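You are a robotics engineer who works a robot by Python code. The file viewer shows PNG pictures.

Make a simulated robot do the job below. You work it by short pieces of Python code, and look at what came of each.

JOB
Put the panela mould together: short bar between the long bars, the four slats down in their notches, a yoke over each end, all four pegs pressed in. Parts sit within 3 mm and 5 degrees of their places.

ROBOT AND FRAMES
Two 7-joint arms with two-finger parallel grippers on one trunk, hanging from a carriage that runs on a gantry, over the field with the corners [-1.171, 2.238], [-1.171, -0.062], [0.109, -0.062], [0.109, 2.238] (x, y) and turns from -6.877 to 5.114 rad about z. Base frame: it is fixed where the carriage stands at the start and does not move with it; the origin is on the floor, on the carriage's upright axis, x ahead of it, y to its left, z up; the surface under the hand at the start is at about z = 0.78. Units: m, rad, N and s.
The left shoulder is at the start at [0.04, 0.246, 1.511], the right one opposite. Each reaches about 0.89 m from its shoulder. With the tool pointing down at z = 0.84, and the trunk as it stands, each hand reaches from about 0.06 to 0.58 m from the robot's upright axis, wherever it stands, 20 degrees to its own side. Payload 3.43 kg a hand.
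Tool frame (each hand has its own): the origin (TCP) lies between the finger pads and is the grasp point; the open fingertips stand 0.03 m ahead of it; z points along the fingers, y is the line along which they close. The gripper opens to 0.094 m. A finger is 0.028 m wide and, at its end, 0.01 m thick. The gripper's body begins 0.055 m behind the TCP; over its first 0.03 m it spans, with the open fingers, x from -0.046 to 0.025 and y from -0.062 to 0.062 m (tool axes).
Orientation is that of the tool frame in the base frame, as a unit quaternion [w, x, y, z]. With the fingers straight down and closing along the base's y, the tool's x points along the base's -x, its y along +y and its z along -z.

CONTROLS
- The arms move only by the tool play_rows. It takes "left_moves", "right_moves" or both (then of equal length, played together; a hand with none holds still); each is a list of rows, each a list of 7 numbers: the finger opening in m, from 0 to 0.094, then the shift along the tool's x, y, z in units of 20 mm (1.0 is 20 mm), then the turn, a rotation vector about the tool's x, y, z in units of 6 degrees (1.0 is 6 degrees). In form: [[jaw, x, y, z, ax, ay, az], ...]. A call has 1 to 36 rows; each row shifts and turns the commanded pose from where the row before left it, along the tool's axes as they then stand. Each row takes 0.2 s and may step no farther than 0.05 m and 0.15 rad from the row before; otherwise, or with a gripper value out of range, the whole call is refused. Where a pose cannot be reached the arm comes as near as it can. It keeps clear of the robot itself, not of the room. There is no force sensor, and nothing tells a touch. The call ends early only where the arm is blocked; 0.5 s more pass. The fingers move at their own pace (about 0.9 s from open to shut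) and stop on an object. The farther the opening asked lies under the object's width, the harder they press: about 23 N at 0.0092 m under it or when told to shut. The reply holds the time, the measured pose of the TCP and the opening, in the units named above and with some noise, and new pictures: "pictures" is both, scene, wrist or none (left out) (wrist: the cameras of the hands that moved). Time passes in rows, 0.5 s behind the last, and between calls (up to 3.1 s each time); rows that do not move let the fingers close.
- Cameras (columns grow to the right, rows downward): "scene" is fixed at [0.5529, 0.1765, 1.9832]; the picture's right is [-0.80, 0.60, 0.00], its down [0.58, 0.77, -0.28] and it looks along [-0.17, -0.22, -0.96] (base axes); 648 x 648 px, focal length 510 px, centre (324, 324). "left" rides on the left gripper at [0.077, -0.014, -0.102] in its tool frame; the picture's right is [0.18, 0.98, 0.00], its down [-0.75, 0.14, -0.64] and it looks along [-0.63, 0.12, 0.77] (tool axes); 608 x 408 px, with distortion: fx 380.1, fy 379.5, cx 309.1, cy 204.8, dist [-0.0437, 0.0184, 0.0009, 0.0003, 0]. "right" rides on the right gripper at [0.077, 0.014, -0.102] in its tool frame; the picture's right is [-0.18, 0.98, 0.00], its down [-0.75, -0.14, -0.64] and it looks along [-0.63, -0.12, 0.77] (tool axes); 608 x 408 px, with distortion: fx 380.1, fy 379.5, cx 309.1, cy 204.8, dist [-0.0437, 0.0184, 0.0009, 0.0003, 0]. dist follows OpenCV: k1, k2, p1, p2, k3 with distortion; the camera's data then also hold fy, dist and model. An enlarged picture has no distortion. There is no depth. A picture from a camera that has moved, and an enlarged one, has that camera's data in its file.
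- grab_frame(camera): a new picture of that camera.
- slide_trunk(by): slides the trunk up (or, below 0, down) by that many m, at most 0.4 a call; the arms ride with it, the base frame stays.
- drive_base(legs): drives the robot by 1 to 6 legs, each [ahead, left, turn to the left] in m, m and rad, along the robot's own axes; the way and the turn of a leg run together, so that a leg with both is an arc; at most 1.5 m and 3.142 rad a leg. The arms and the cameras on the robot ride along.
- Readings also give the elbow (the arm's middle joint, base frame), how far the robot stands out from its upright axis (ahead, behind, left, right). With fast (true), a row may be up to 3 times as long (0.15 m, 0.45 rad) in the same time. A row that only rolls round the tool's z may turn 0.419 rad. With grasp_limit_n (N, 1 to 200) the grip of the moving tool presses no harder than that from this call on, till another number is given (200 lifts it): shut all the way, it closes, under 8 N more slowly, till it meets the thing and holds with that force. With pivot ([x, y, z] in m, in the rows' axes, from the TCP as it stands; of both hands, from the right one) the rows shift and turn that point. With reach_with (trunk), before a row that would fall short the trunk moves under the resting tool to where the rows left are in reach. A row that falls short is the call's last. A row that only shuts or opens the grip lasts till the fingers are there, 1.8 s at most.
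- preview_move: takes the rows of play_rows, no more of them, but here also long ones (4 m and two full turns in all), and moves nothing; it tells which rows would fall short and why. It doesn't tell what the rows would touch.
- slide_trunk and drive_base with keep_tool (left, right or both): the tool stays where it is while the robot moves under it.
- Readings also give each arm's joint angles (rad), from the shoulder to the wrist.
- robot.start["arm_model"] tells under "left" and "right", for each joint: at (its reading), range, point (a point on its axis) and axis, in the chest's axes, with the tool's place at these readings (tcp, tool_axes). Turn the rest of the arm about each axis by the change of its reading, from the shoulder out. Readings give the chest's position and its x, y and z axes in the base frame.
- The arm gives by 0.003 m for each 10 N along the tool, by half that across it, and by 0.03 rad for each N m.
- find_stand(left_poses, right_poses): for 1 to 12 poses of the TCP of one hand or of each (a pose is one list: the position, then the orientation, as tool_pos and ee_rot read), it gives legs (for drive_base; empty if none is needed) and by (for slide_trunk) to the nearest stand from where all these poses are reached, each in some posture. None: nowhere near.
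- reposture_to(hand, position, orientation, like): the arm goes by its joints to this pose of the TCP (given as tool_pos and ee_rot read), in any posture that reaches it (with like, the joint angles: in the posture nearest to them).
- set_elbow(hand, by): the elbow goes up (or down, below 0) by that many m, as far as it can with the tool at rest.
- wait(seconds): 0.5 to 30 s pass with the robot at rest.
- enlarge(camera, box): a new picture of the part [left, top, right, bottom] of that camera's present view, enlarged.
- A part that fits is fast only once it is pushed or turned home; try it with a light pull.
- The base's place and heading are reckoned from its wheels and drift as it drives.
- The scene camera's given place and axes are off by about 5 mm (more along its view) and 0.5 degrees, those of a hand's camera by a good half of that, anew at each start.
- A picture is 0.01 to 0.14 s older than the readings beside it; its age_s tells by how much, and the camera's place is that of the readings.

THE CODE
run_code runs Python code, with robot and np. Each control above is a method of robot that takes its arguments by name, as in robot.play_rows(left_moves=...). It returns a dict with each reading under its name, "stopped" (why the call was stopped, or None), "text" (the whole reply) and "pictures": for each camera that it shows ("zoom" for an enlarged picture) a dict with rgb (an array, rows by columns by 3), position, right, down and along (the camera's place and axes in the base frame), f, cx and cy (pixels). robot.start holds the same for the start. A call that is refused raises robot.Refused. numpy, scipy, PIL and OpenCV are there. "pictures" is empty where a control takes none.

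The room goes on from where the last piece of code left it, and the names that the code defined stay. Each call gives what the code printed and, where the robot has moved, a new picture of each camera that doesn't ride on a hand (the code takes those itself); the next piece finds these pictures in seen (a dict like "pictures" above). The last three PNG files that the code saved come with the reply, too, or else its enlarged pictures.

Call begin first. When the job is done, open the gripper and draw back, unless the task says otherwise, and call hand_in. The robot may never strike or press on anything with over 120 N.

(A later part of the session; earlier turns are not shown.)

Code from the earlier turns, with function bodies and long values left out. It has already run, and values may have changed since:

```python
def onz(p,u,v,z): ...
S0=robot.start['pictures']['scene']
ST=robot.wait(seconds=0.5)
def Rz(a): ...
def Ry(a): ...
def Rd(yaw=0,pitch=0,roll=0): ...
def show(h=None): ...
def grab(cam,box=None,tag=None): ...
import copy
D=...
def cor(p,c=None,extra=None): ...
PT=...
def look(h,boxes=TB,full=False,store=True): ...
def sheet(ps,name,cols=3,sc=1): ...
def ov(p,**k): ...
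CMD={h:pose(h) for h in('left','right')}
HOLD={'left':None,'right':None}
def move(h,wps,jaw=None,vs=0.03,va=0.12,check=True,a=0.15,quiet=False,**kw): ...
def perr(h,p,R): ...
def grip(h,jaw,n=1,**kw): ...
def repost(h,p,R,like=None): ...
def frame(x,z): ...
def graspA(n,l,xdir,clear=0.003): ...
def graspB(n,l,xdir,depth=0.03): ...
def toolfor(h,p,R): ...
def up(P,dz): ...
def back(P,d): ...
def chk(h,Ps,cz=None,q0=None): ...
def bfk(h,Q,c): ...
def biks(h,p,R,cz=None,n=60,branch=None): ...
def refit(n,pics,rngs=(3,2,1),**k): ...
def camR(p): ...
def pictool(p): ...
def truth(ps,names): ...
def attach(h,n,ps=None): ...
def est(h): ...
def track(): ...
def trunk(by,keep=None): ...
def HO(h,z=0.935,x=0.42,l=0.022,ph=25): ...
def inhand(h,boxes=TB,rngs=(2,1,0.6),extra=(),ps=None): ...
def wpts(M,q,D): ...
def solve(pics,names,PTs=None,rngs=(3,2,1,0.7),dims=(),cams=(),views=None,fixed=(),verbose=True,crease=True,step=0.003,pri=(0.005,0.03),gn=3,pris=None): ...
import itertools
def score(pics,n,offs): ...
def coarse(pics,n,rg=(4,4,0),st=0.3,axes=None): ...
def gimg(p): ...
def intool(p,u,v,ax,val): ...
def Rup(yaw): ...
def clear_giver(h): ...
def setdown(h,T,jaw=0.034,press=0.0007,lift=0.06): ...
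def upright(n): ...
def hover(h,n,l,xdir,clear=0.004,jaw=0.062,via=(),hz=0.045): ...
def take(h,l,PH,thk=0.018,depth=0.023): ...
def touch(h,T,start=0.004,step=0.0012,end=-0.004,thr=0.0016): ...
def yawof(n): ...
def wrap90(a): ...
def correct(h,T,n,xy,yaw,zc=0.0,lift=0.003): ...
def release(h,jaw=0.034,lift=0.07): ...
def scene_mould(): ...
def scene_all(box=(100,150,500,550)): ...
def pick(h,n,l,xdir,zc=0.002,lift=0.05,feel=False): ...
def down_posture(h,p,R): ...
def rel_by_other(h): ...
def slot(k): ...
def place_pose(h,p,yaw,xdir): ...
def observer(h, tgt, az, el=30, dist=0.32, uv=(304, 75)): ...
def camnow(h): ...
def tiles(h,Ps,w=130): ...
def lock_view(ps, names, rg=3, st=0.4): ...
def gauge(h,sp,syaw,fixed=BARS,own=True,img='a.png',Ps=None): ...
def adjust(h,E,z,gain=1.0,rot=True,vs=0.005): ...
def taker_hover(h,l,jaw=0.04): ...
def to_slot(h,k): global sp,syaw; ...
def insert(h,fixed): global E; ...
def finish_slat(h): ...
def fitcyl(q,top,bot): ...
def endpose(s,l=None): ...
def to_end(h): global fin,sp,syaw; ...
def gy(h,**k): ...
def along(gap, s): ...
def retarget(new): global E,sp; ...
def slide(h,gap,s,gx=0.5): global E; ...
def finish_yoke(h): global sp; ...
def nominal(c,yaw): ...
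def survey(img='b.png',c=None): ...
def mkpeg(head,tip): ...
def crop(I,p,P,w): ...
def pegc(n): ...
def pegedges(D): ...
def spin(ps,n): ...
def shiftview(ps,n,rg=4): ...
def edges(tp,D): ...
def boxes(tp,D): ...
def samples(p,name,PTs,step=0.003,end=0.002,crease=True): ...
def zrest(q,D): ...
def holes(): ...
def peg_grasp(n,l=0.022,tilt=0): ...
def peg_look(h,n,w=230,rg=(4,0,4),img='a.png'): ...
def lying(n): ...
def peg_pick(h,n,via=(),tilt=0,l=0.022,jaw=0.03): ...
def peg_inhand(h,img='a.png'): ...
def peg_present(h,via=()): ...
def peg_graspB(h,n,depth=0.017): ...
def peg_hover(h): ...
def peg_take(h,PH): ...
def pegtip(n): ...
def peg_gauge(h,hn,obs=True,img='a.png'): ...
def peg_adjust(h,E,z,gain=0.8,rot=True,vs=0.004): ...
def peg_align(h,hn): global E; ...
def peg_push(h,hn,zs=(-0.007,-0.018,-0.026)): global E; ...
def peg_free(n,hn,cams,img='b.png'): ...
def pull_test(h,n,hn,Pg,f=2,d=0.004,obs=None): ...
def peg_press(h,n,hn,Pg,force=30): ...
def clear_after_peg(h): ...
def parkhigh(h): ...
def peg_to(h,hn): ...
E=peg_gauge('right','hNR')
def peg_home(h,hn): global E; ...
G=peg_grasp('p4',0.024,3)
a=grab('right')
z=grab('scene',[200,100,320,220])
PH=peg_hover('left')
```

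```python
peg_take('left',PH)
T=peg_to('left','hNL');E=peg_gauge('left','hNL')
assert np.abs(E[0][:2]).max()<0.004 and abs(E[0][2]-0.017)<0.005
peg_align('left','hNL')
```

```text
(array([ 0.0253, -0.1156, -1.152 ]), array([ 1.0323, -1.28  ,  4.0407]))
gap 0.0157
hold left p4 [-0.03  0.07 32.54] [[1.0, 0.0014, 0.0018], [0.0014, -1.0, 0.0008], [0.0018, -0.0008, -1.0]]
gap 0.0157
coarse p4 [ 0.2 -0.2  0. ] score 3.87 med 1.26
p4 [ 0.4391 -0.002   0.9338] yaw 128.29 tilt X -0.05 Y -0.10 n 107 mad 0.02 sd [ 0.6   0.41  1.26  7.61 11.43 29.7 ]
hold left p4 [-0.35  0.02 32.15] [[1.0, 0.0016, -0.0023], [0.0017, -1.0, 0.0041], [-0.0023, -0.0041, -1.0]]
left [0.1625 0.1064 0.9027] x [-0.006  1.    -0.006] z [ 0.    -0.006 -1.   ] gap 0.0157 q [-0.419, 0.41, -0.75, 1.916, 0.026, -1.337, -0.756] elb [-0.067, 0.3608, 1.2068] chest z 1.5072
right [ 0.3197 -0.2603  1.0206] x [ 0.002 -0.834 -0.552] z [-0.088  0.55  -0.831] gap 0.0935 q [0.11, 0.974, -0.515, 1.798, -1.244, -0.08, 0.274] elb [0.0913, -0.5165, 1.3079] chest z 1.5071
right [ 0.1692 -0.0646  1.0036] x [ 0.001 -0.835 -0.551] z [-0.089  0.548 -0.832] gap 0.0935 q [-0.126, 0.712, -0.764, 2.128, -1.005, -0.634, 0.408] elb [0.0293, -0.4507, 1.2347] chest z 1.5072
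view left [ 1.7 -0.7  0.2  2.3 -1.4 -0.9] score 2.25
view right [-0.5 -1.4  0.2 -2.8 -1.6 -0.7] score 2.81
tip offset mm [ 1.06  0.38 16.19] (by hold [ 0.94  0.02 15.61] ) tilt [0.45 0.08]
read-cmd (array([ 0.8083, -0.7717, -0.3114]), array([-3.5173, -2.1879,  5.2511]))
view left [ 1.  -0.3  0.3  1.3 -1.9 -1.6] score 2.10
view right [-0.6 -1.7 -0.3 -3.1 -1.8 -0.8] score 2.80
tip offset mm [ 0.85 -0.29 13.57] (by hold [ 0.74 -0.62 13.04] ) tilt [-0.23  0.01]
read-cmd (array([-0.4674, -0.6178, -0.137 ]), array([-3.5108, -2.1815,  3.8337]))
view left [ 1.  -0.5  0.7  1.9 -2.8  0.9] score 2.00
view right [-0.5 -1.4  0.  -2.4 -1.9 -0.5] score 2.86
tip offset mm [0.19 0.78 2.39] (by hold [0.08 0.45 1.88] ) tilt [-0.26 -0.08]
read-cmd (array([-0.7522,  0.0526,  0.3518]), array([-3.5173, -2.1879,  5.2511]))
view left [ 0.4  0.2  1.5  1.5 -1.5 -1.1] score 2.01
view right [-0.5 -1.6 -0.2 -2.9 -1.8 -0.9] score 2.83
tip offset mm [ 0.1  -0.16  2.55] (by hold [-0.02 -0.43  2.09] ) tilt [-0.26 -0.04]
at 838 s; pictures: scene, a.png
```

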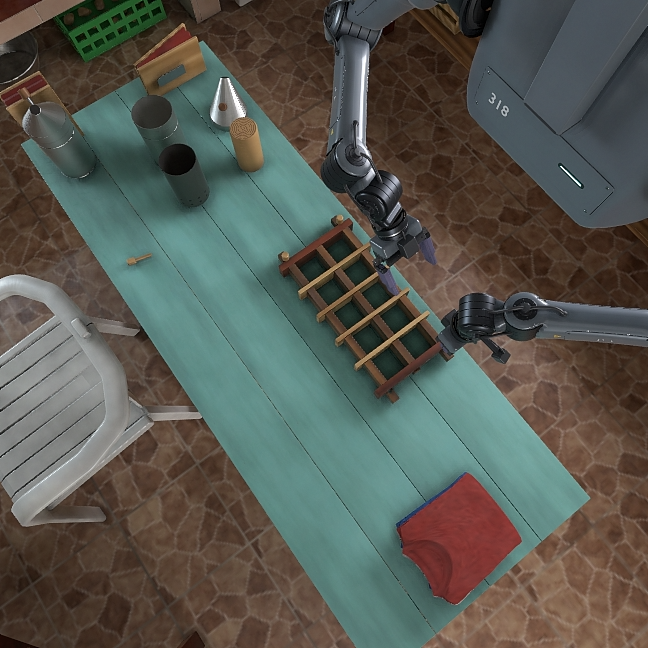

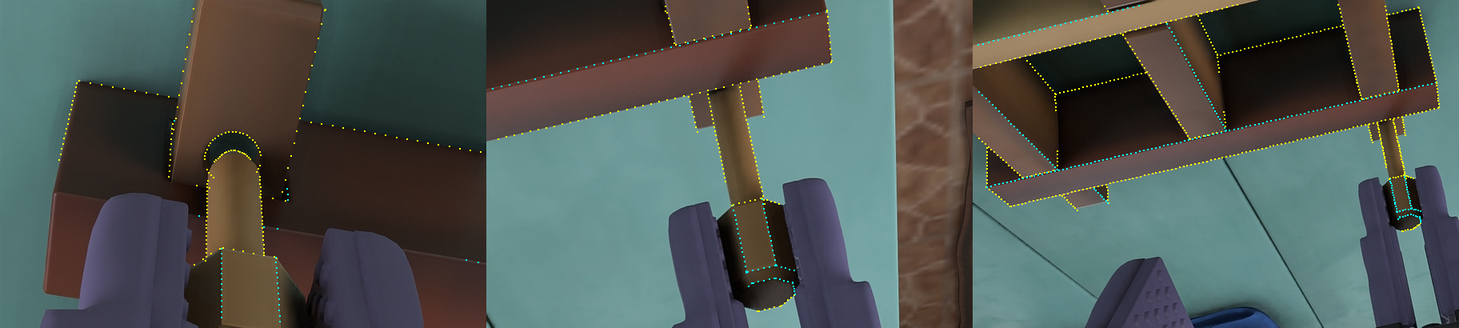

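```python
Pgrip=peg_home('left','hNL')
```

```text
read-cmd (array([-0.5019, -0.9258, -0.4939]), array([-3.5173, -2.1879,  5.2511]))
view left [ 0.7 -0.9  0.4  2.1 -1.6 -0.7] score 2.19
view right [-0.6 -1.7  0.2 -3.  -1.7 -0.2] score 2.87
tip offset mm [ 0.4  -0.6  -6.62] (by hold [ 0.27 -0.9  -7.11] ) tilt [-0.34  0.06]
read-cmd (array([-0.5017, -0.9266, -0.6102]), array([-3.5173, -2.1879,  5.2511]))
view left [ 0.6  0.7  0.1  1.8 -0.1  0.1] score 1.58
view right [-0.5 -1.6  0.2 -2.8 -2.1 -0.2] score 2.86
tip offset mm [  0.06  -0.55 -18.25] (by hold [ -0.07  -0.8  -18.56] ) tilt [-0.3   0.04]
read-cmd (array([-0.6741, -1.8006, -1.3632]), array([-3.5108, -2.1815,  3.8337]))
view left [ 0.4 -0.9  1.   1.8  0.3  0.3] score 1.48
view right [-0.5 -1.6  0.2 -2.8 -2.2 -0.2] score 2.74
tip offset mm [ -0.24  -0.1  -26.32] (by hold [ -0.44  -0.21 -26.4 ] ) tilt [-0.35 -0.02]
cmd tip -0.029 read-cmd [ 0.9259 -0.2006 -0.5844]
cmd tip -0.032 read-cmd [ 0.4259 -0.8006  2.1156]
cmd tip -0.0355 read-cmd [ 0.6259 -1.0006  5.5156]
view left [ 0.9 -0.3  0.4  1.5  0.5  0. ] score 1.54
view right [-1.6 -1.8 -0.5 -3.9 -1.2  0.6] score 2.76
tip offset mm [  0.06  -0.13 -29.93] (by hold [ -0.04  -0.31 -30.18] ) tilt [-0.11 -0.18]
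gap 0.0164
gap 0.0164
read-cmd [-0.7741 -1.0006 -1.7844]
view right [-0.9 -1.4 -0.4 -3.3 -1.9 -1. ] score 2.77
view left [ 0.7 -0.1  1.8 -0.3 -1.  -1.2] score 1.35
coarse p4 [-0. -0.  0.] score 2.11 med 1.56
p4 head underside above yoke top 2.16 mm xy [ 0.02 -0.18] tilt [-0.04 -0.09]
at 855 s; pictures: scene, c.png, a.png, b.png
```

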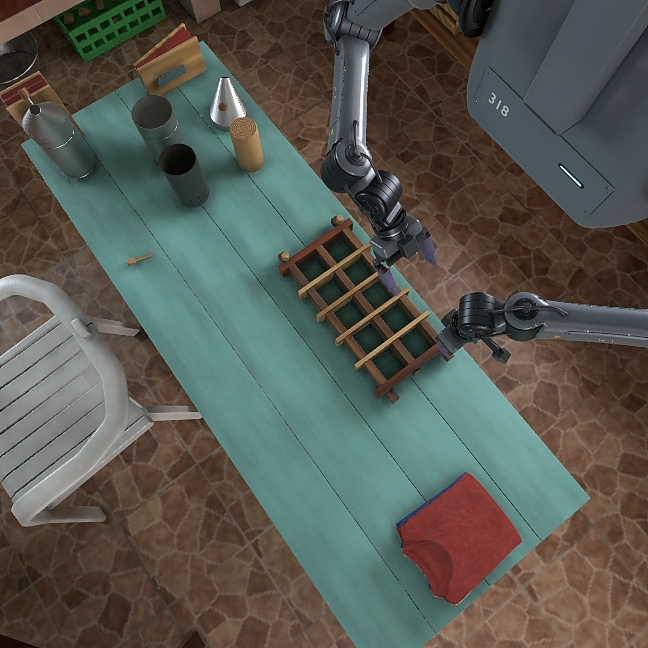

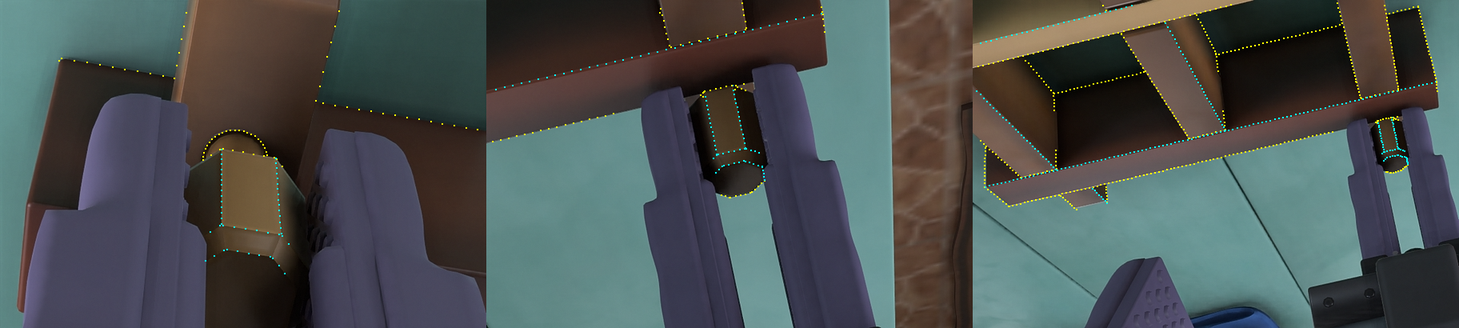

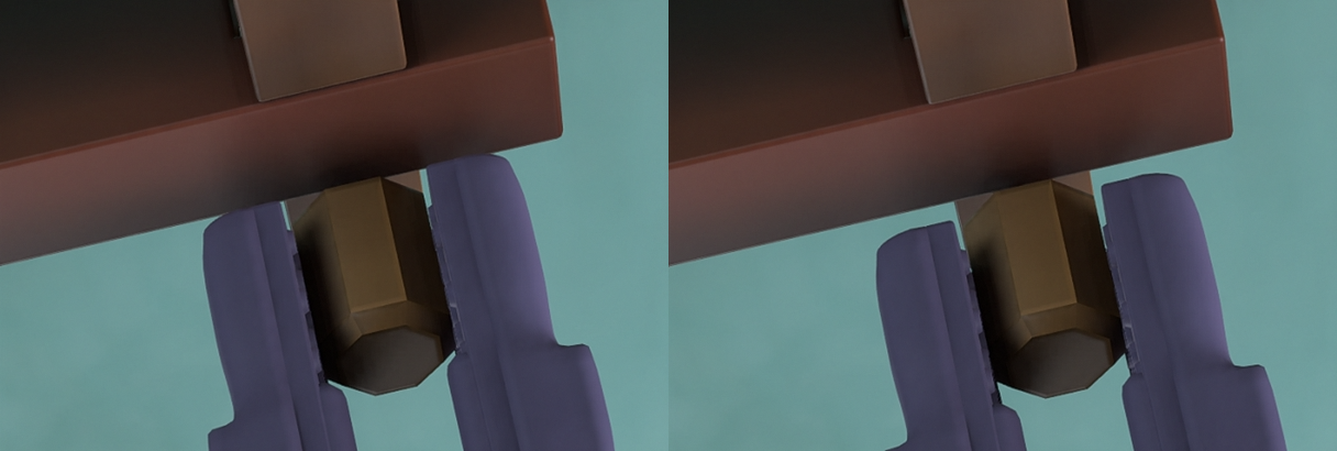

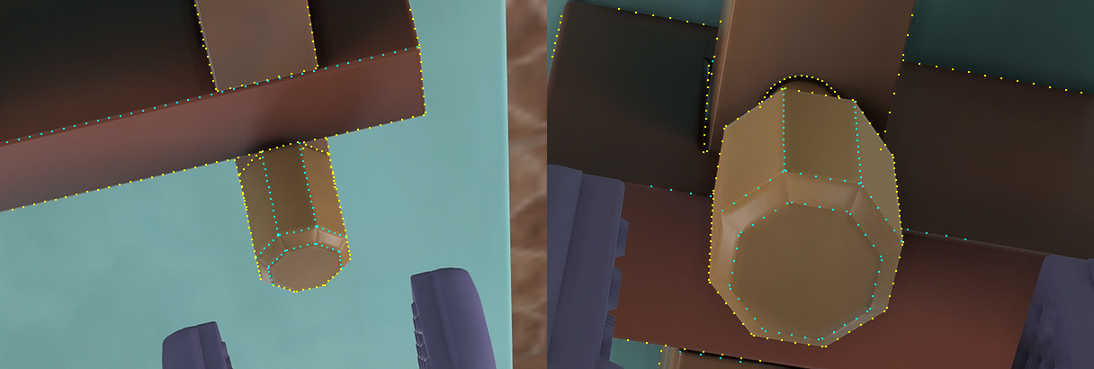

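```python
move('right',[([0.30,-0.15,1.0],CMD['right'][1]),([0.40,-0.33,1.0],Rd(110))]);show('right')
move('left',[up(CMD['left'],0.05),([0.40,0.35,0.97],Rd(-80))]);parkhigh('left');show('left')
print('can',onz(cor(S0),78,165,0.78))
P=([0.58,-0.48,1.135],Rd(160));o=[x for x in biks('right',*P,None,80) if x[1][6]<0 and abs(x[1][2])<0.9];print(o[0])
move('right',([0.50,-0.40,1.11],Rd(135)))
repost('right',*P,o[0][1]);show('right')
trunk(-0.245)
peg_pick('right','p3')
```

```text
right [ 0.3998 -0.3307  0.9995] x [ 0.337 -0.941  0.004] z [ 0.006 -0.002 -1.   ] gap 0.0935 q [0.613, 0.939, -1.021, 1.662, -1.312, -0.534, 0.152] elb [0.18, -0.5036, 1.3339] chest z 1.506
left [0.4891 0.3596 1.1902] x [-0.003  1.    -0.003] z [ 0.848  0.001 -0.531] gap 0.0322 q [-0.124, 0.003, 0.515, 2.159, -0.819, -0.909, -1.1] elb [0.0255, 0.2628, 1.1663] chest z 1.5061
can [ 0.6123 -0.8861  0.78  ]
(0.14, array([ 0.7 ,  0.22,  0.56,  1.07, -0.78, -1.86, -2.6 ]), array([ 0.27, -0.34,  1.27]))
right [ 0.5802 -0.48    1.1345] x [ 0.938 -0.347 -0.003] z [-0.001  0.004 -1.   ] gap 0.0935 q [0.71, 0.22, 0.579, 1.065, -0.82, -1.869, -2.571] elb [0.2719, -0.336, 1.2737] chest z 1.507
left read-cmd [ 0.963 -1.672 -3.114]
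right read-cmd [ 0.1 -0.5 -1.4]
trunk [0.0014, 0.0001, 1.2649] 
right [ 0.6082 -0.5394  0.8588] x [ 0.968 -0.25   0.001] z [-0.001 -0.004 -1.   ] gap 0.0297 q [0.878, 0.454, 0.304, 0.571, -0.665, -1.515, -2.763] elb [0.2885, -0.4029, 1.0952] chest z 1.2649
coarse p3 [1.5 1.9 0. ] score 1.56 med 0.92
p3 [ 0.6315 -0.544   0.786 ] yaw 80.05 tilt X 22.20 Y 66.36 n 121 mad 0.14 sd [ 0.14  0.14  0.48 16.7  10.18 11.7 ]
  shift mm [ 0.02 -0.06 -0.28]
Traceback (most recent call last):
  File "code109", line 9, in <module>
    peg_pick('right','p3')
    ~~~~~~~~^^^^^^^^^^^^^^
  File "code89", line 16, in peg_pick
    if s<2.0:raise RuntimeError('peg not found %.2f'%s)
             ^^^^^^^^^^^^^^^^^^^^^^^^^^^^^^^^^^^^^^^^^^
RuntimeError: peg not found 1.79
at 876 s; pictures: scene, a.png
```

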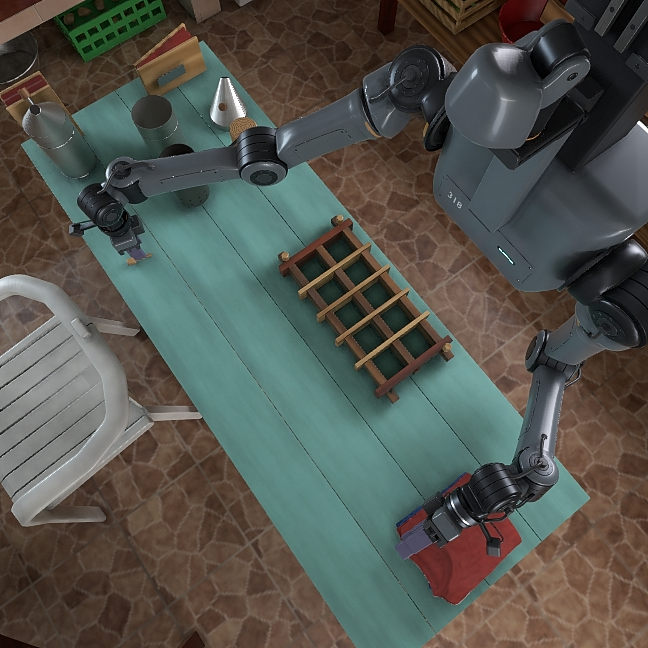

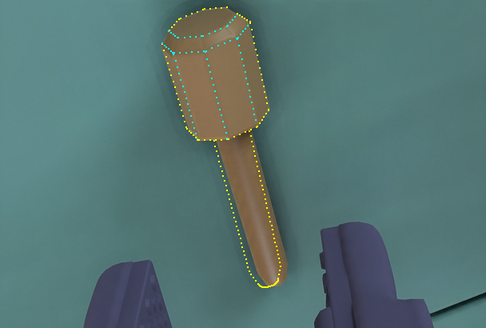

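```python
print(PT['p3'].keys(), PT['p3'])
from PIL import Image
Image.new('RGB',(8,8)).save('x.png')
```

```text
dict_keys(['tp', 'p', 'R', 'mode']) {'tp': 'peg', 'p': array([ 0.6315, -0.544 ,  0.786 ]), 'R': array([[ 0.16  , -0.2073,  0.9651],
       [ 0.9119, -0.3432, -0.2249],
       [ 0.3779,  0.9161,  0.1341]]), 'mode': 'free'}
at 876 s; pictures: x.png
```

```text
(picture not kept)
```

```python
print(D)
ps=look('right',tiles('right',[pegc('p3')],w=230),store=False)
P0_=copy.deepcopy(PT['p3'])
best=[]
offs=np.array(list(itertools.product(np.arange(-3,3.1,0.4),np.arange(-3,3.1,0.4),[0])))*1e-3
for a in np.arange(-10,10.1,1.0):
    PT['p3']['R']=Rz(a)@P0_['R']
    s=score(ps,'p3',offs);best.append((s.max(),a,offs[s.argmax()]))
for b in best:print(round(b[0],2),b[1],b[2]*1e3)
s,a,o=max(best,key=lambda x:x[0]);PT['p3']['R']=Rz(a)@P0_['R'];PT['p3']['p']=P0_['p']+o
spin(ps,'p3')
sheet([ov(ps[0])],'a.png',1,1.0)
```

```text
{'H': 0.045, 'sH': 0.045, 'yH': 0.045, 'bT': np.float64(0.017888798972841347), 'bL': 0.365, 'tH': 0.023, 'tL': 0.048, 'tS': 0.024, 'bp': 0.075, 'bw': np.float64(0.010659176859762726), 'bd': np.float64(0.022594399064960316), 'sL': 0.22, 'sT': 0.01, 'sp': 0.083, 'sw': np.float64(0.018772286914601668), 'sd': np.float64(0.022661894112627232), 'yL': 0.22, 'yT': 0.018, 'yw': np.float64(0.019138080563136026), 'yh': np.float64(0.023736994651014493), 'zt': np.float64(0.7775222821177634), 'pA': 0.0166, 'pH': 0.02, 'pS': 0.043, 'pD': 0.008, 'r': np.float64(0.0006473524527071079), 'pc': 0.002, 'pt': 0.004, 'pd': 0.0054, 'hD': 0.0088, 'hl': 0.2056}
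1.08 -10.0 [0.6 1.8 0. ]
1.11 -9.0 [0.2 1.4 0. ]
1.15 -8.0 [0.2 1.4 0. ]
1.16 -7.0 [0.2 1.4 0. ]
1.2 -6.0 [0.2 0.6 0. ]
1.27 -5.0 [0.2 0.6 0. ]
1.35 -4.0 [0.2 0.6 0. ]
1.42 -3.0 [0.2 0.2 0. ]
1.52 -2.0 [0.2 0.2 0. ]
1.61 -1.0 [0.2 0.2 0. ]
1.79 0.0 [-0.2 -0.2  0. ]
2.16 1.0 [-0.2 -0.6  0. ]
2.56 2.0 [-0.2 -0.2  0. ]
2.42 3.0 [-0.2 -0.2  0. ]
1.93 4.0 [-0.2 -0.2  0. ]
1.74 5.0 [-0.2 -0.6  0. ]
1.64 6.0 [-0.2 -1.   0. ]
1.53 7.0 [-0.2 -1.   0. ]
1.42 8.0 [-0.2 -1.4  0. ]
1.35 9.0 [-0.2 -1.4  0. ]
1.28 10.0 [-0.2 -1.4  0. ]
at 876 s; pictures: a.png
```

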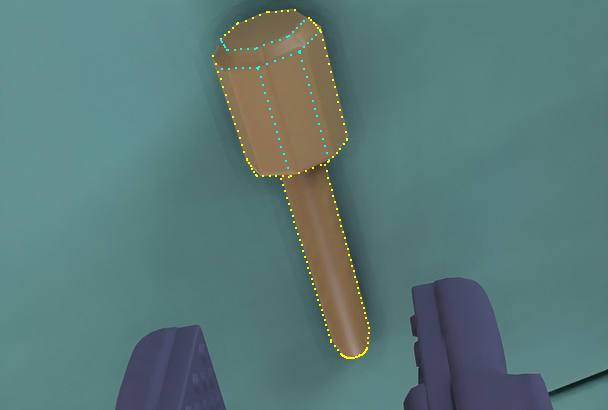

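```python
refit('p3',ps,rngs=(1,0.7,0.5),pri=(0.001,0.03));print(PT['p3'],score(ps,'p3',np.zeros((1,3))))
peg_pick('right','p3')
```

```text
p3 [ 0.6315 -0.5443  0.7863] yaw 81.40 tilt X 16.74 Y 71.57 n 188 mad 0.04 sd [ 0.15  0.1   0.54 23.17  7.29  3.95]
  shift mm [ 0.16 -0.15  0.25]
{'tp': 'peg', 'p': array([ 0.6315, -0.5443,  0.7863]), 'R': array([[ 0.1432, -0.1774,  0.9737],
       [ 0.9469, -0.2618, -0.187 ],
       [ 0.288 ,  0.9487,  0.1305]]), 'mode': 'free'} [2.6935]
right [ 0.6097 -0.5398  0.8587] x [ 0.982 -0.189  0.002] z [ 0.002 -0.004 -1.   ] gap 0.0297 q [0.908, 0.471, 0.272, 0.524, -0.726, -1.489, -2.763] elb [0.2926, -0.407, 1.1013] chest z 1.2628
coarse p3 [-0.4  0.6  0. ] score 2.48 med 0.87
p3 [ 0.6311 -0.5438  0.7866] yaw 81.03 tilt X 15.19 Y 73.09 n 183 mad 0.04 sd [ 0.15  0.09  0.47 17.6   6.76  3.37]
  shift mm [ 0.04 -0.11  0.33]
coarse p3 [-0.6 -0.4  0. ] score 2.51 med 0.99
p3 [ 0.6305 -0.5442  0.7866] yaw 81.10 tilt X 15.99 Y 72.27 n 183 mad 0.05 sd [ 0.16  0.09  0.45 17.58  6.57  3.4 ]
  shift mm [-0.02  0.02  0.02]
touch [(3.0, -1.3), (2.0, -0.9), (1.0, -0.8), (0.0, 0.1), (-1.0, 1.1), (-2.0, 2.1)]
zc 0.0006999999999999907 gap 0.0067
hold right p3 [21.87 -0.19 23.86] [[-0.0337, -0.1252, 0.9916], [-0.9607, 0.2775, 0.0024], [-0.2755, -0.9525, -0.1297]]
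coarse p3 [0.8 0.1 1.7] score 1.59 med 0.72
p3 [ 0.633  -0.5445  0.8276] yaw 81.50 tilt X 18.56 Y 70.09 n 77 mad 0.07 sd [ 0.29  0.16  0.65 31.14 20.89 10.11]
  shift mm [-0.07  0.09 -0.41]
hold right p3 [22.53 -0.33 20.02] [[-0.0392, -0.1142, 0.9927], [-0.9468, 0.3217, -0.0003], [-0.3194, -0.9399, -0.1207]]
gap 0.0067
at 884 s; pictures: scene, a.png
```

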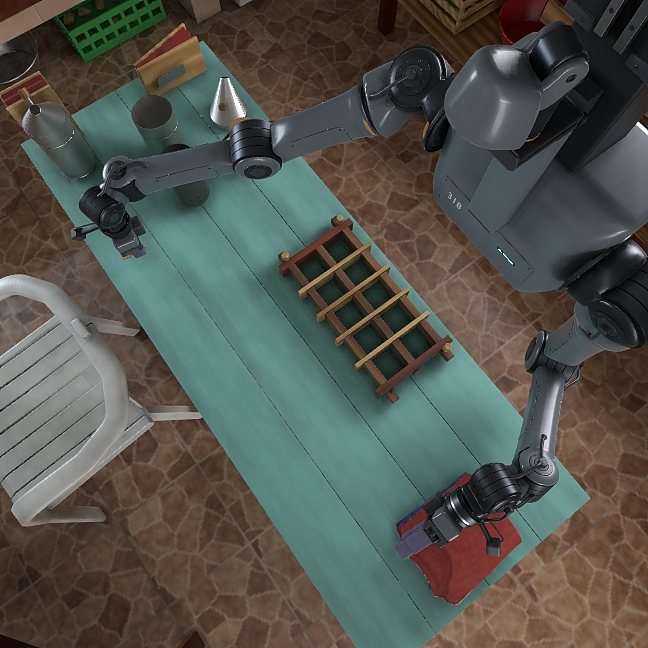

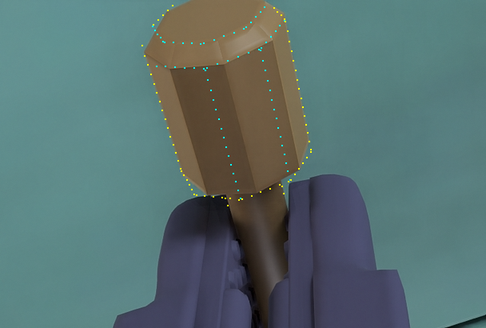

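```python
h='right';n='p3'
track()
ps=look(h,tiles(h,[PT[n]['p']+PT[n]['R'][:,2]*0.006],w=220),store=False)
p,R=pictool(ps[0]);nn,pr,Rr=HOLD[h];PT[n].update(p=p+R@pr,R=R@Rr)
base=copy.deepcopy(PT[n])
offs=np.array(list(itertools.product(np.arange(-4,4.1,0.3),np.arange(-1,1.1,0.25),np.arange(-4,4.1,0.3))))*1e-3@R.T
res=[]
for tilt in (-8,-4,0,4,8):
    for a in np.arange(-22.5,22.5,7.5):
        PT[n]['R']=R@Ry(tilt)@R.T@base['R']@Rz(a);PT[n]['p']=base['p']
        s=score(ps,n,offs);res.append((s.max(),tilt,a,offs[s.argmax()]))
res.sort(key=lambda x:-x[0])
for r_ in res[:8]:print(round(r_[0],2),r_[1],r_[2],(R.T@r_[3]*1e3).round(2))
s,tilt,a,o=res[0];PT[n]['R']=R@Ry(tilt)@R.T@base['R']@Rz(a);PT[n]['p']=base['p']+o
refit(n,ps,rngs=(0.8,0.5),pri=(0.001,0.03));attach(h,n,ps);sheet([ov(ps[0])],'a.png',1,1.0);track()
```

```text
2.2 0 15.0 [-0.7  -0.25  2.3 ]
2.07 4 15.0 [-0.7  -0.25  3.2 ]
2.02 -4 15.0 [-1.   -0.25  2.  ]
1.94 0 7.5 [-1.   -0.25  2.9 ]
1.92 0 0.0 [-0.7  -0.25  2.3 ]
1.9 8 15.0 [-0.7  -0.25  3.8 ]
1.85 4 7.5 [-0.7  -0.25  3.2 ]
1.84 -4 0.0 [-0.4  0.   0.5]
p3 [ 0.6322 -0.5441  0.8251] yaw 83.53 tilt X 32.17 Y 56.86 n 146 mad 0.03 sd [ 0.15  0.12  0.43 12.67 12.19  7.71]
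  shift mm [-0.09  0.01 -0.27]
hold right p3 [21.74 -0.57 22.59] [[-0.0649, -0.1049, 0.9924], [-0.8433, 0.5374, 0.0017], [-0.5335, -0.8368, -0.1234]]
at 884 s; pictures: a.png
```

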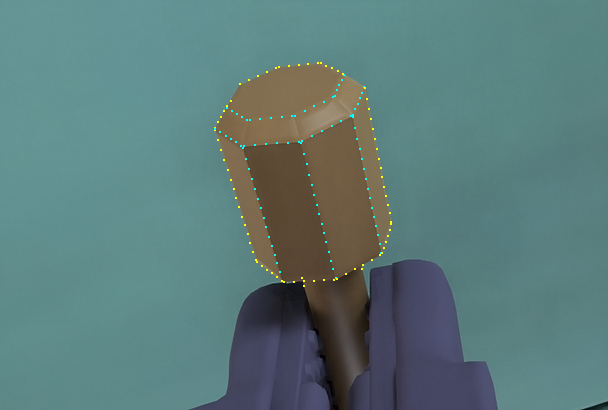

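```python
trunk(0.245);show('left');show('right')
move('left',([0.40,0.33,0.99],Rd(-65)));show('left')
Image.new('RGB',(8,8)).save('x.png')
```

```text
left read-cmd [-0.5  2.  -0.4]
right read-cmd [-1.0172 -0.2718 -1.623 ]
trunk [-0.0004, 0.0008, 1.5062] 
left [0.4904 0.3603 1.188 ] x [-0.002  1.    -0.003] z [ 0.847  0.    -0.531] gap 0.0322 q [-0.122, -0.007, 0.52, 2.157, -0.817, -0.909, -1.114] elb [0.0252, 0.2618, 1.1666] chest z 1.5062
right [ 0.6084 -0.5402  1.0919] x [ 0.982 -0.189  0.   ] z [ 0. -0. -1.] gap 0.0067 q [0.939, 0.492, 0.211, 0.438, -0.749, -1.419, -2.731] elb [0.2961, -0.4119, 1.3564] chest z 1.5062
left [0.3992 0.33   0.9923] x [-0.419  0.908 -0.001] z [ 0.003  0.001 -1.   ] gap 0.0322 q [0.01, -0.11, 0.468, 1.723, -0.763, -1.721, -0.852] elb [0.0722, 0.2189, 1.1703] chest z 1.5074
at 890 s; pictures: scene, x.png
```

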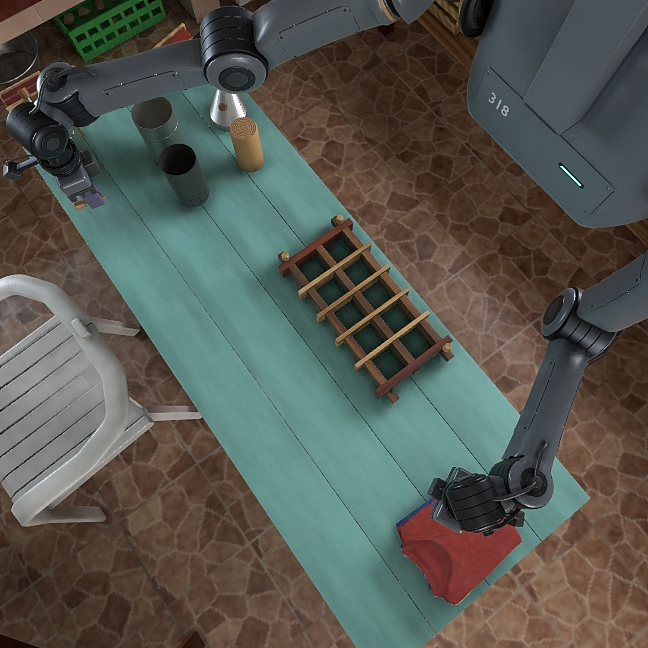

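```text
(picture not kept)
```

```python
peg_present('right',via=[([0.52,-0.35,1.0],Rd(130)),([0.46,-0.12,0.94],Rd(70))])
print(ST['right_finger_gap'])
PH=peg_hover('left');print(PH)
```

```text
right [ 0.417  -0.0119  0.9141] x [0.109 0.061 0.992] z [ 0.898  0.421 -0.125] gap 0.0067 q [-0.232, -0.161, -0.134, 1.112, -0.344, 0.454, 2.74] elb [-0.0079, -0.1895, 1.1752] chest z 1.507
0.0067
left [0.4394 0.0005 1.0039] x [-0.218  0.976 -0.006] z [ 0.001 -0.006 -1.   ] gap 0.0322 q [0.202, -0.161, -0.384, 1.422, -0.6, -1.688, -0.346] elb [0.1363, 0.1802, 1.1883] chest z 1.507
coarse p3 [-0.8 -0.8  0. ] score 2.08 med 0.63
p3 [ 0.4391 -0.0012  0.9329] yaw 147.76 tilt X -0.53 Y 0.47 n 135 mad 0.05 sd [0.13 0.27 0.61 7.67 6.53 8.9 ]
  shift mm [ 0.14 -0.43 -1.18]
{'tp': 'peg', 'p': array([ 0.4391, -0.0012,  0.9329]), 'R': array([[-0.8458, -0.5335, -0.0035],
       [ 0.5334, -0.8458,  0.0119],
       [-0.0093,  0.0082,  0.9999]]), 'mode': 'free'}
at 908 s; pictures: scene, b.png
```

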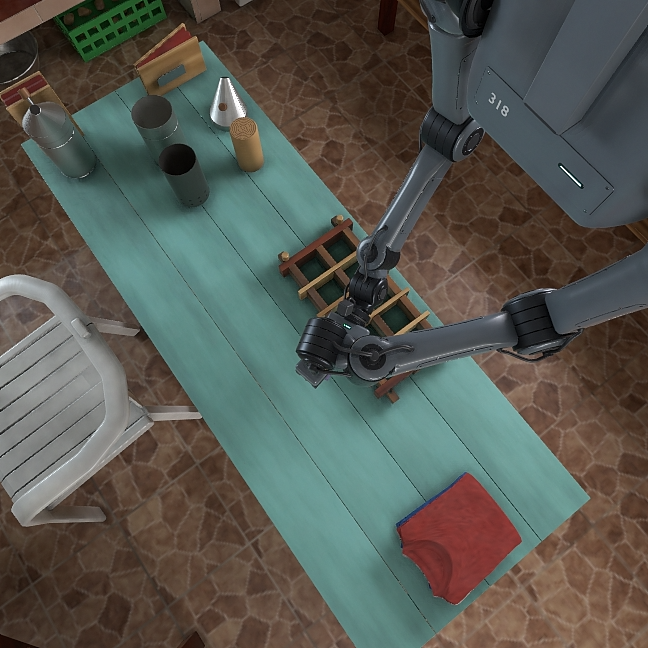

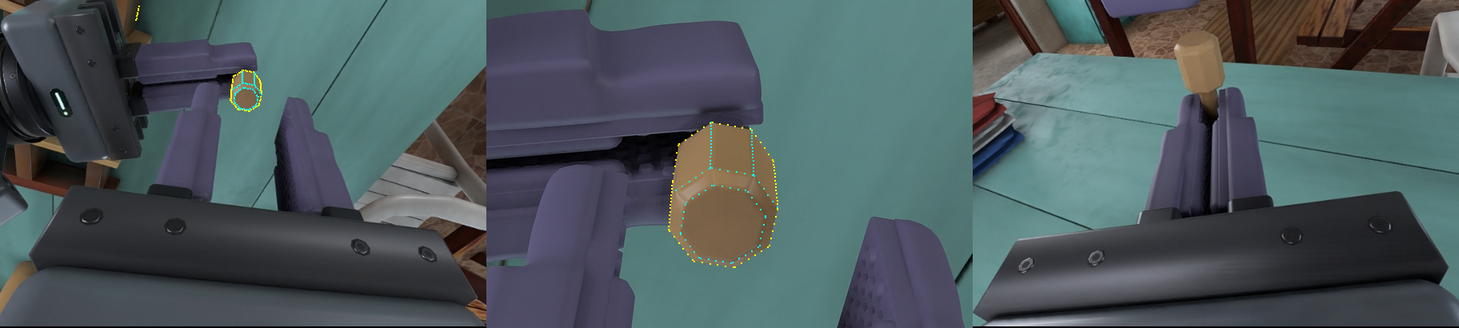

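```python
peg_take('left',PH)
```

```text
(array([-1.5467,  0.6192,  1.4056]), array([ 6.2993,  2.8274, -0.1182]))
gap 0.0156
hold left p3 [-0.4   0.46 33.53] [[0.705, -0.7092, 0.0002], [-0.7092, -0.705, 0.0064], [-0.0044, -0.0047, -1.0]]
gap 0.0156
coarse p3 [ 0.1 -0.5  0. ] score 3.86 med 1.07
p3 [ 0.44   -0.0017  0.9321] yaw 147.75 tilt X -0.27 Y 0.31 n 122 mad 0.04 sd [ 0.36  0.54  1.18  7.85  8.83 29.7 ]
hold left p3 [-1.21  0.05 33.56] [[0.7044, -0.7098, -0.0061], [-0.7098, -0.7044, 0.0081], [-0.01, -0.0014, -0.9999]]
at 912 s; pictures: scene, a.png
```

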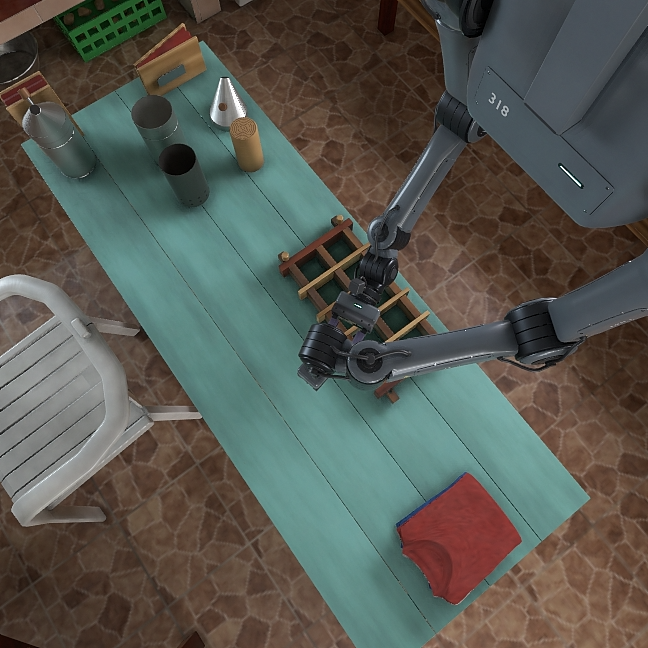

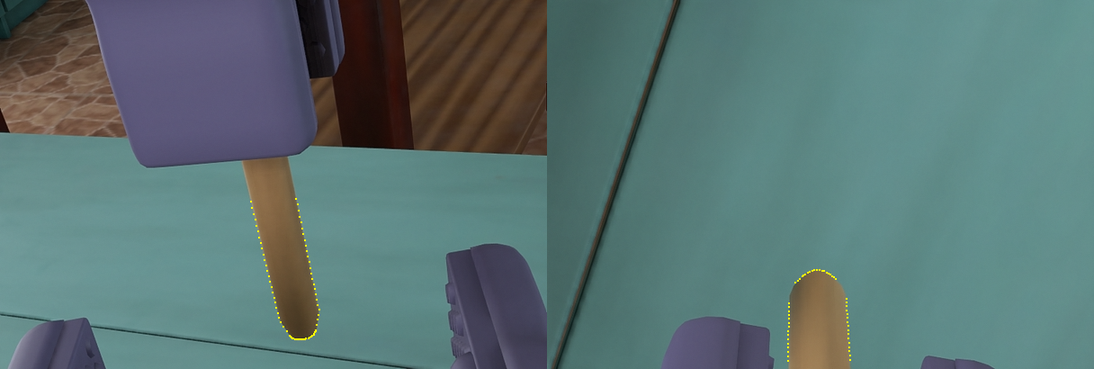

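```python
T=peg_to('left','hFL'); E=peg_gauge('left','hFL')
```

```text
left [0.3283 0.1084 0.9052] x [0.    1.    0.001] z [-0.001  0.001 -1.   ] gap 0.0156 q [-0.091, 0.141, -0.393, 1.6, -0.723, -1.429, -0.449] elb [0.0396, 0.282, 1.1658] chest z 1.5069
right [ 0.3204 -0.2594  1.0215] x [-0.002 -0.835 -0.55 ] z [-0.085  0.548 -0.832] gap 0.094 q [0.105, 0.972, -0.506, 1.799, -1.244, -0.084, 0.278] elb [0.09, -0.5178, 1.3105] chest z 1.5069
right [ 0.3335 -0.0646  1.0043] x [-0.002 -0.835 -0.55 ] z [-0.082  0.549 -0.832] gap 0.094 q [0.286, 0.557, -0.75, 1.752, -1.237, -0.442, 0.483] elb [0.1453, -0.4059, 1.2279] chest z 1.5069
view left [-0.3 -0.8 -1.7 -0.7  4.1  1.7] score 2.06
view right [-0.3  0.9 -2.2  0.9 -2.1 -1.9] score 1.97
tip offset mm [ 1.55  1.16 16.92] (by hold [ 1.22  1.8  18.4 ] ) tilt [ 0.38 -0.51]
at 923 s; pictures: scene, a.png
```

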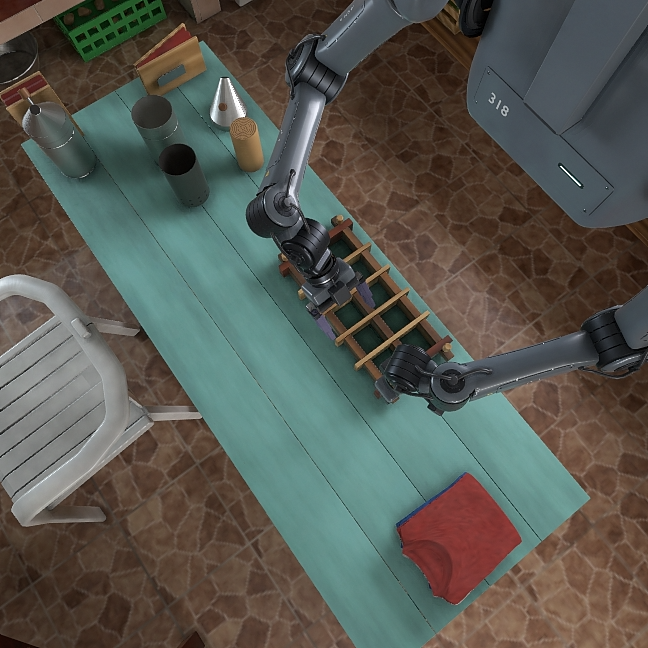

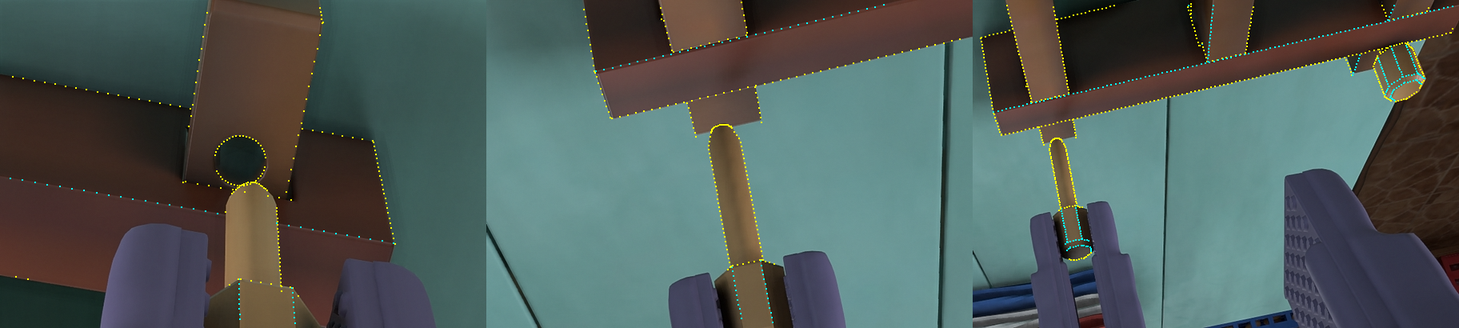

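```python
peg_align('left','hFL')
```

```text
read-cmd (array([1.0238, 2.4488, 0.4482]), array([ 4.2103, -0.4255,  0.0126]))
view left [ 0.4 -0.  -1.3 -2.6  3.7  1.4] score 1.99
view right [-0.3  1.  -2.1  0.6 -2.1 -1.9] score 1.97
tip offset mm [ 0.29  1.29 14.04] (by hold [-0.04  1.88 15.39] ) tilt [-0.01 -0.19]
read-cmd (array([-0.3762,  0.6502,  0.8881]), array([ 4.2103, -0.4255,  0.0126]))
view left [ 0.  -0.4 -1.3 -2.4  3.9  2.3] score 2.08
view right [-0.4  1.1 -2.1  0.6 -2.  -1.9] score 1.99
tip offset mm [-0.4   0.25 13.92] (by hold [-0.74  0.87 15.37] ) tilt [-0.03 -0.19]
read-cmd (array([0.4236, 0.7766, 1.4128]), array([ 4.2103, -0.4255,  0.0126]))
view left [ 1.6 -0.6 -1.1 -2.4  4.4  1.3] score 1.98
view right [-0.3  1.  -2.1  0.7 -2.  -1.9] score 1.95
tip offset mm [-0.04 -0.05  4.  ] (by hold [-0.28  0.06  4.16] ) tilt [ 0.06 -0.06]
at 925 s; pictures: scene, a.png
```

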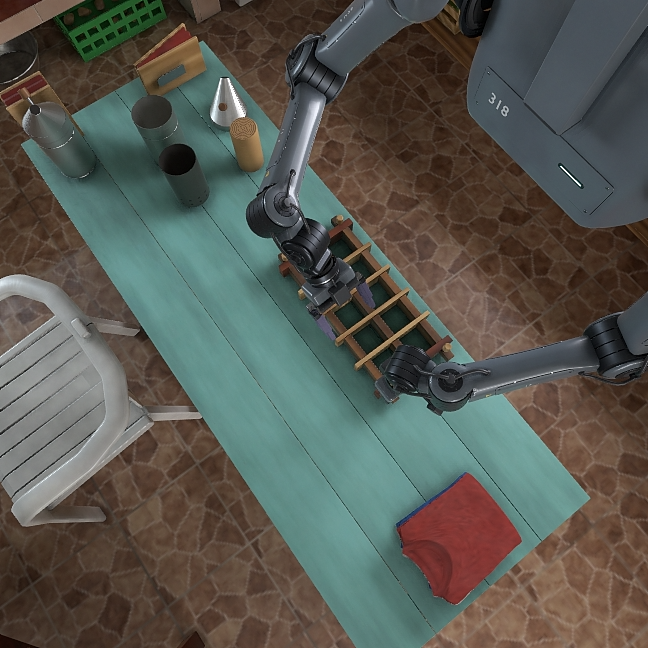

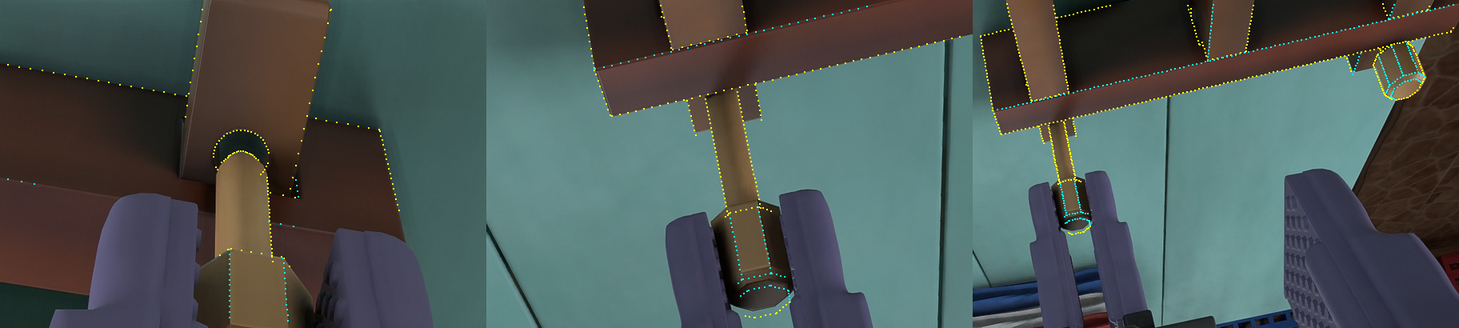

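```python
HOLD['left'][1][2]+=0.0014
E=peg_gauge('left','hFL')
```

```text
view left [ 1.7 -0.6 -1.1 -2.4  4.4  1.3] score 1.98
view right [-0.3  1.  -2.1  0.7 -2.  -1.9] score 1.96
tip offset mm [ 0.03 -0.63  2.59] (by hold [-0.27  0.05  2.75] ) tilt [ 0.03 -0.23]
at 925 s; pictures: a.png
```

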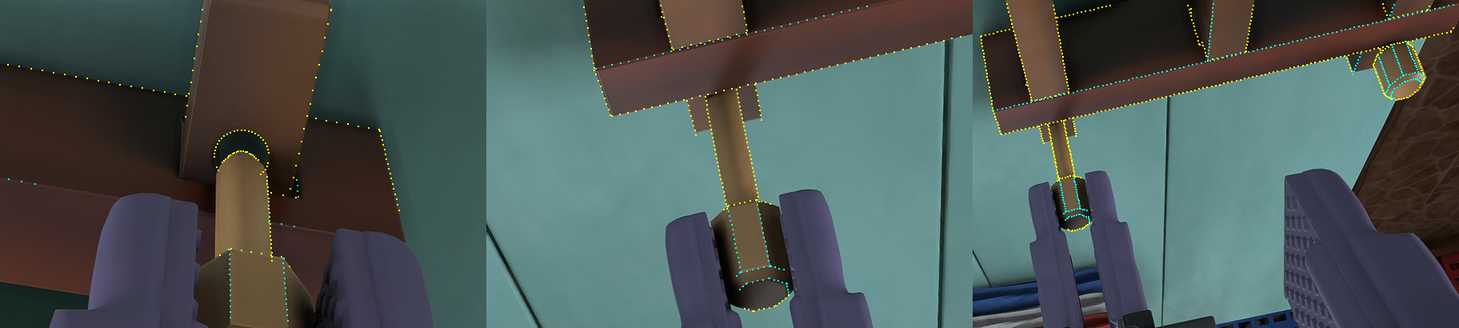

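```python
peg_adjust('left',E,0.0015,gain=0.6,rot=False);E=peg_gauge('left','hFL')
assert np.abs(E[0][:2]).max()<0.001
Pgrip=peg_home('left','hFL')
```

```text
read-cmd (array([-0.361 ,  0.3988,  0.9036]), array([ 4.2103, -0.4255,  0.0126]))
view left [ 0.3  0.1 -0.8 -3.7  3.   1.6] score 2.11
view right [-0.4  1.  -2.   0.6 -2.1 -1.8] score 1.94
tip offset mm [-0.02 -0.09  0.96] (by hold [-0.32  0.62  1.15] ) tilt [ 0.03 -0.21]
read-cmd (array([-0.671 ,  2.1541,  0.6608]), array([ 4.2103, -0.4255,  0.0126]))
view left [ 0.6 -1.3 -1.8 -2.5  2.9  1.7] score 1.93
view right [-0.4  1.  -2.1  0.7 -2.1 -1.9] score 1.97
tip offset mm [ 0.34  0.37 -6.84] (by hold [ 0.05  1.12 -6.75] ) tilt [-0.01 -0.17]
read-cmd (array([-0.101 ,  0.5379,  0.8234]), array([ 4.2103, -0.4255,  0.0126]))
view left [ 1.1 -1.  -1.6 -2.4  2.4  0.4] score 1.94
view right [-0.3  1.  -2.1  0.6 -2.1 -1.8] score 1.96
tip offset mm [ -0.5   -0.37 -18.16] (by hold [ -0.77   0.32 -17.97] ) tilt [ 0.01 -0.25]
read-cmd (array([-0.0496,  1.151 ,  0.2616]), array([ 4.2103, -0.4255,  0.0126]))
view left [ 0.8 -1.1 -0.8 -0.5  1.   1. ] score 1.91
view right [-0.3  1.  -2.1  0.5 -2.2 -2.1] score 1.87
tip offset mm [  0.32   0.4  -26.59] (by hold [  0.2    0.7  -27.36] ) tilt [ 0.09 -0.22]
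cmd tip -0.029 read-cmd [0.0504 0.051  0.4695]
cmd tip -0.032 read-cmd [-1.5496  1.051   2.4695]
cmd tip -0.0355 read-cmd [-1.0496  1.051   5.8695]
view left [ 0.5 -0.1 -1.3 -2.2  0.4  1.3] score 1.86
view right [-1.   0.8 -2.7  1.  -2.3 -3.8] score 1.84
tip offset mm [ -0.12  -0.02 -29.77] (by hold [ -0.24   0.51 -30.13] ) tilt [ 0.37 -0.17]
gap 0.0163
gap 0.0164
read-cmd [ 0.0504  1.251  -0.6305]
view right [-1.5  0.9 -2.8  1.3 -1.5 -2.8] score 1.85
view left [-0.4 -0.5 -1.3 -4.   1.7  0.2] score 1.89
coarse p3 [ 0. -0.  0.] score 1.88 med 1.36
p3 head underside above yoke top 2.29 mm xy [ 0.09 -0.1 ] tilt [ 0.1  -0.36]
at 941 s; pictures: scene, c.png, a.png, b.png
```

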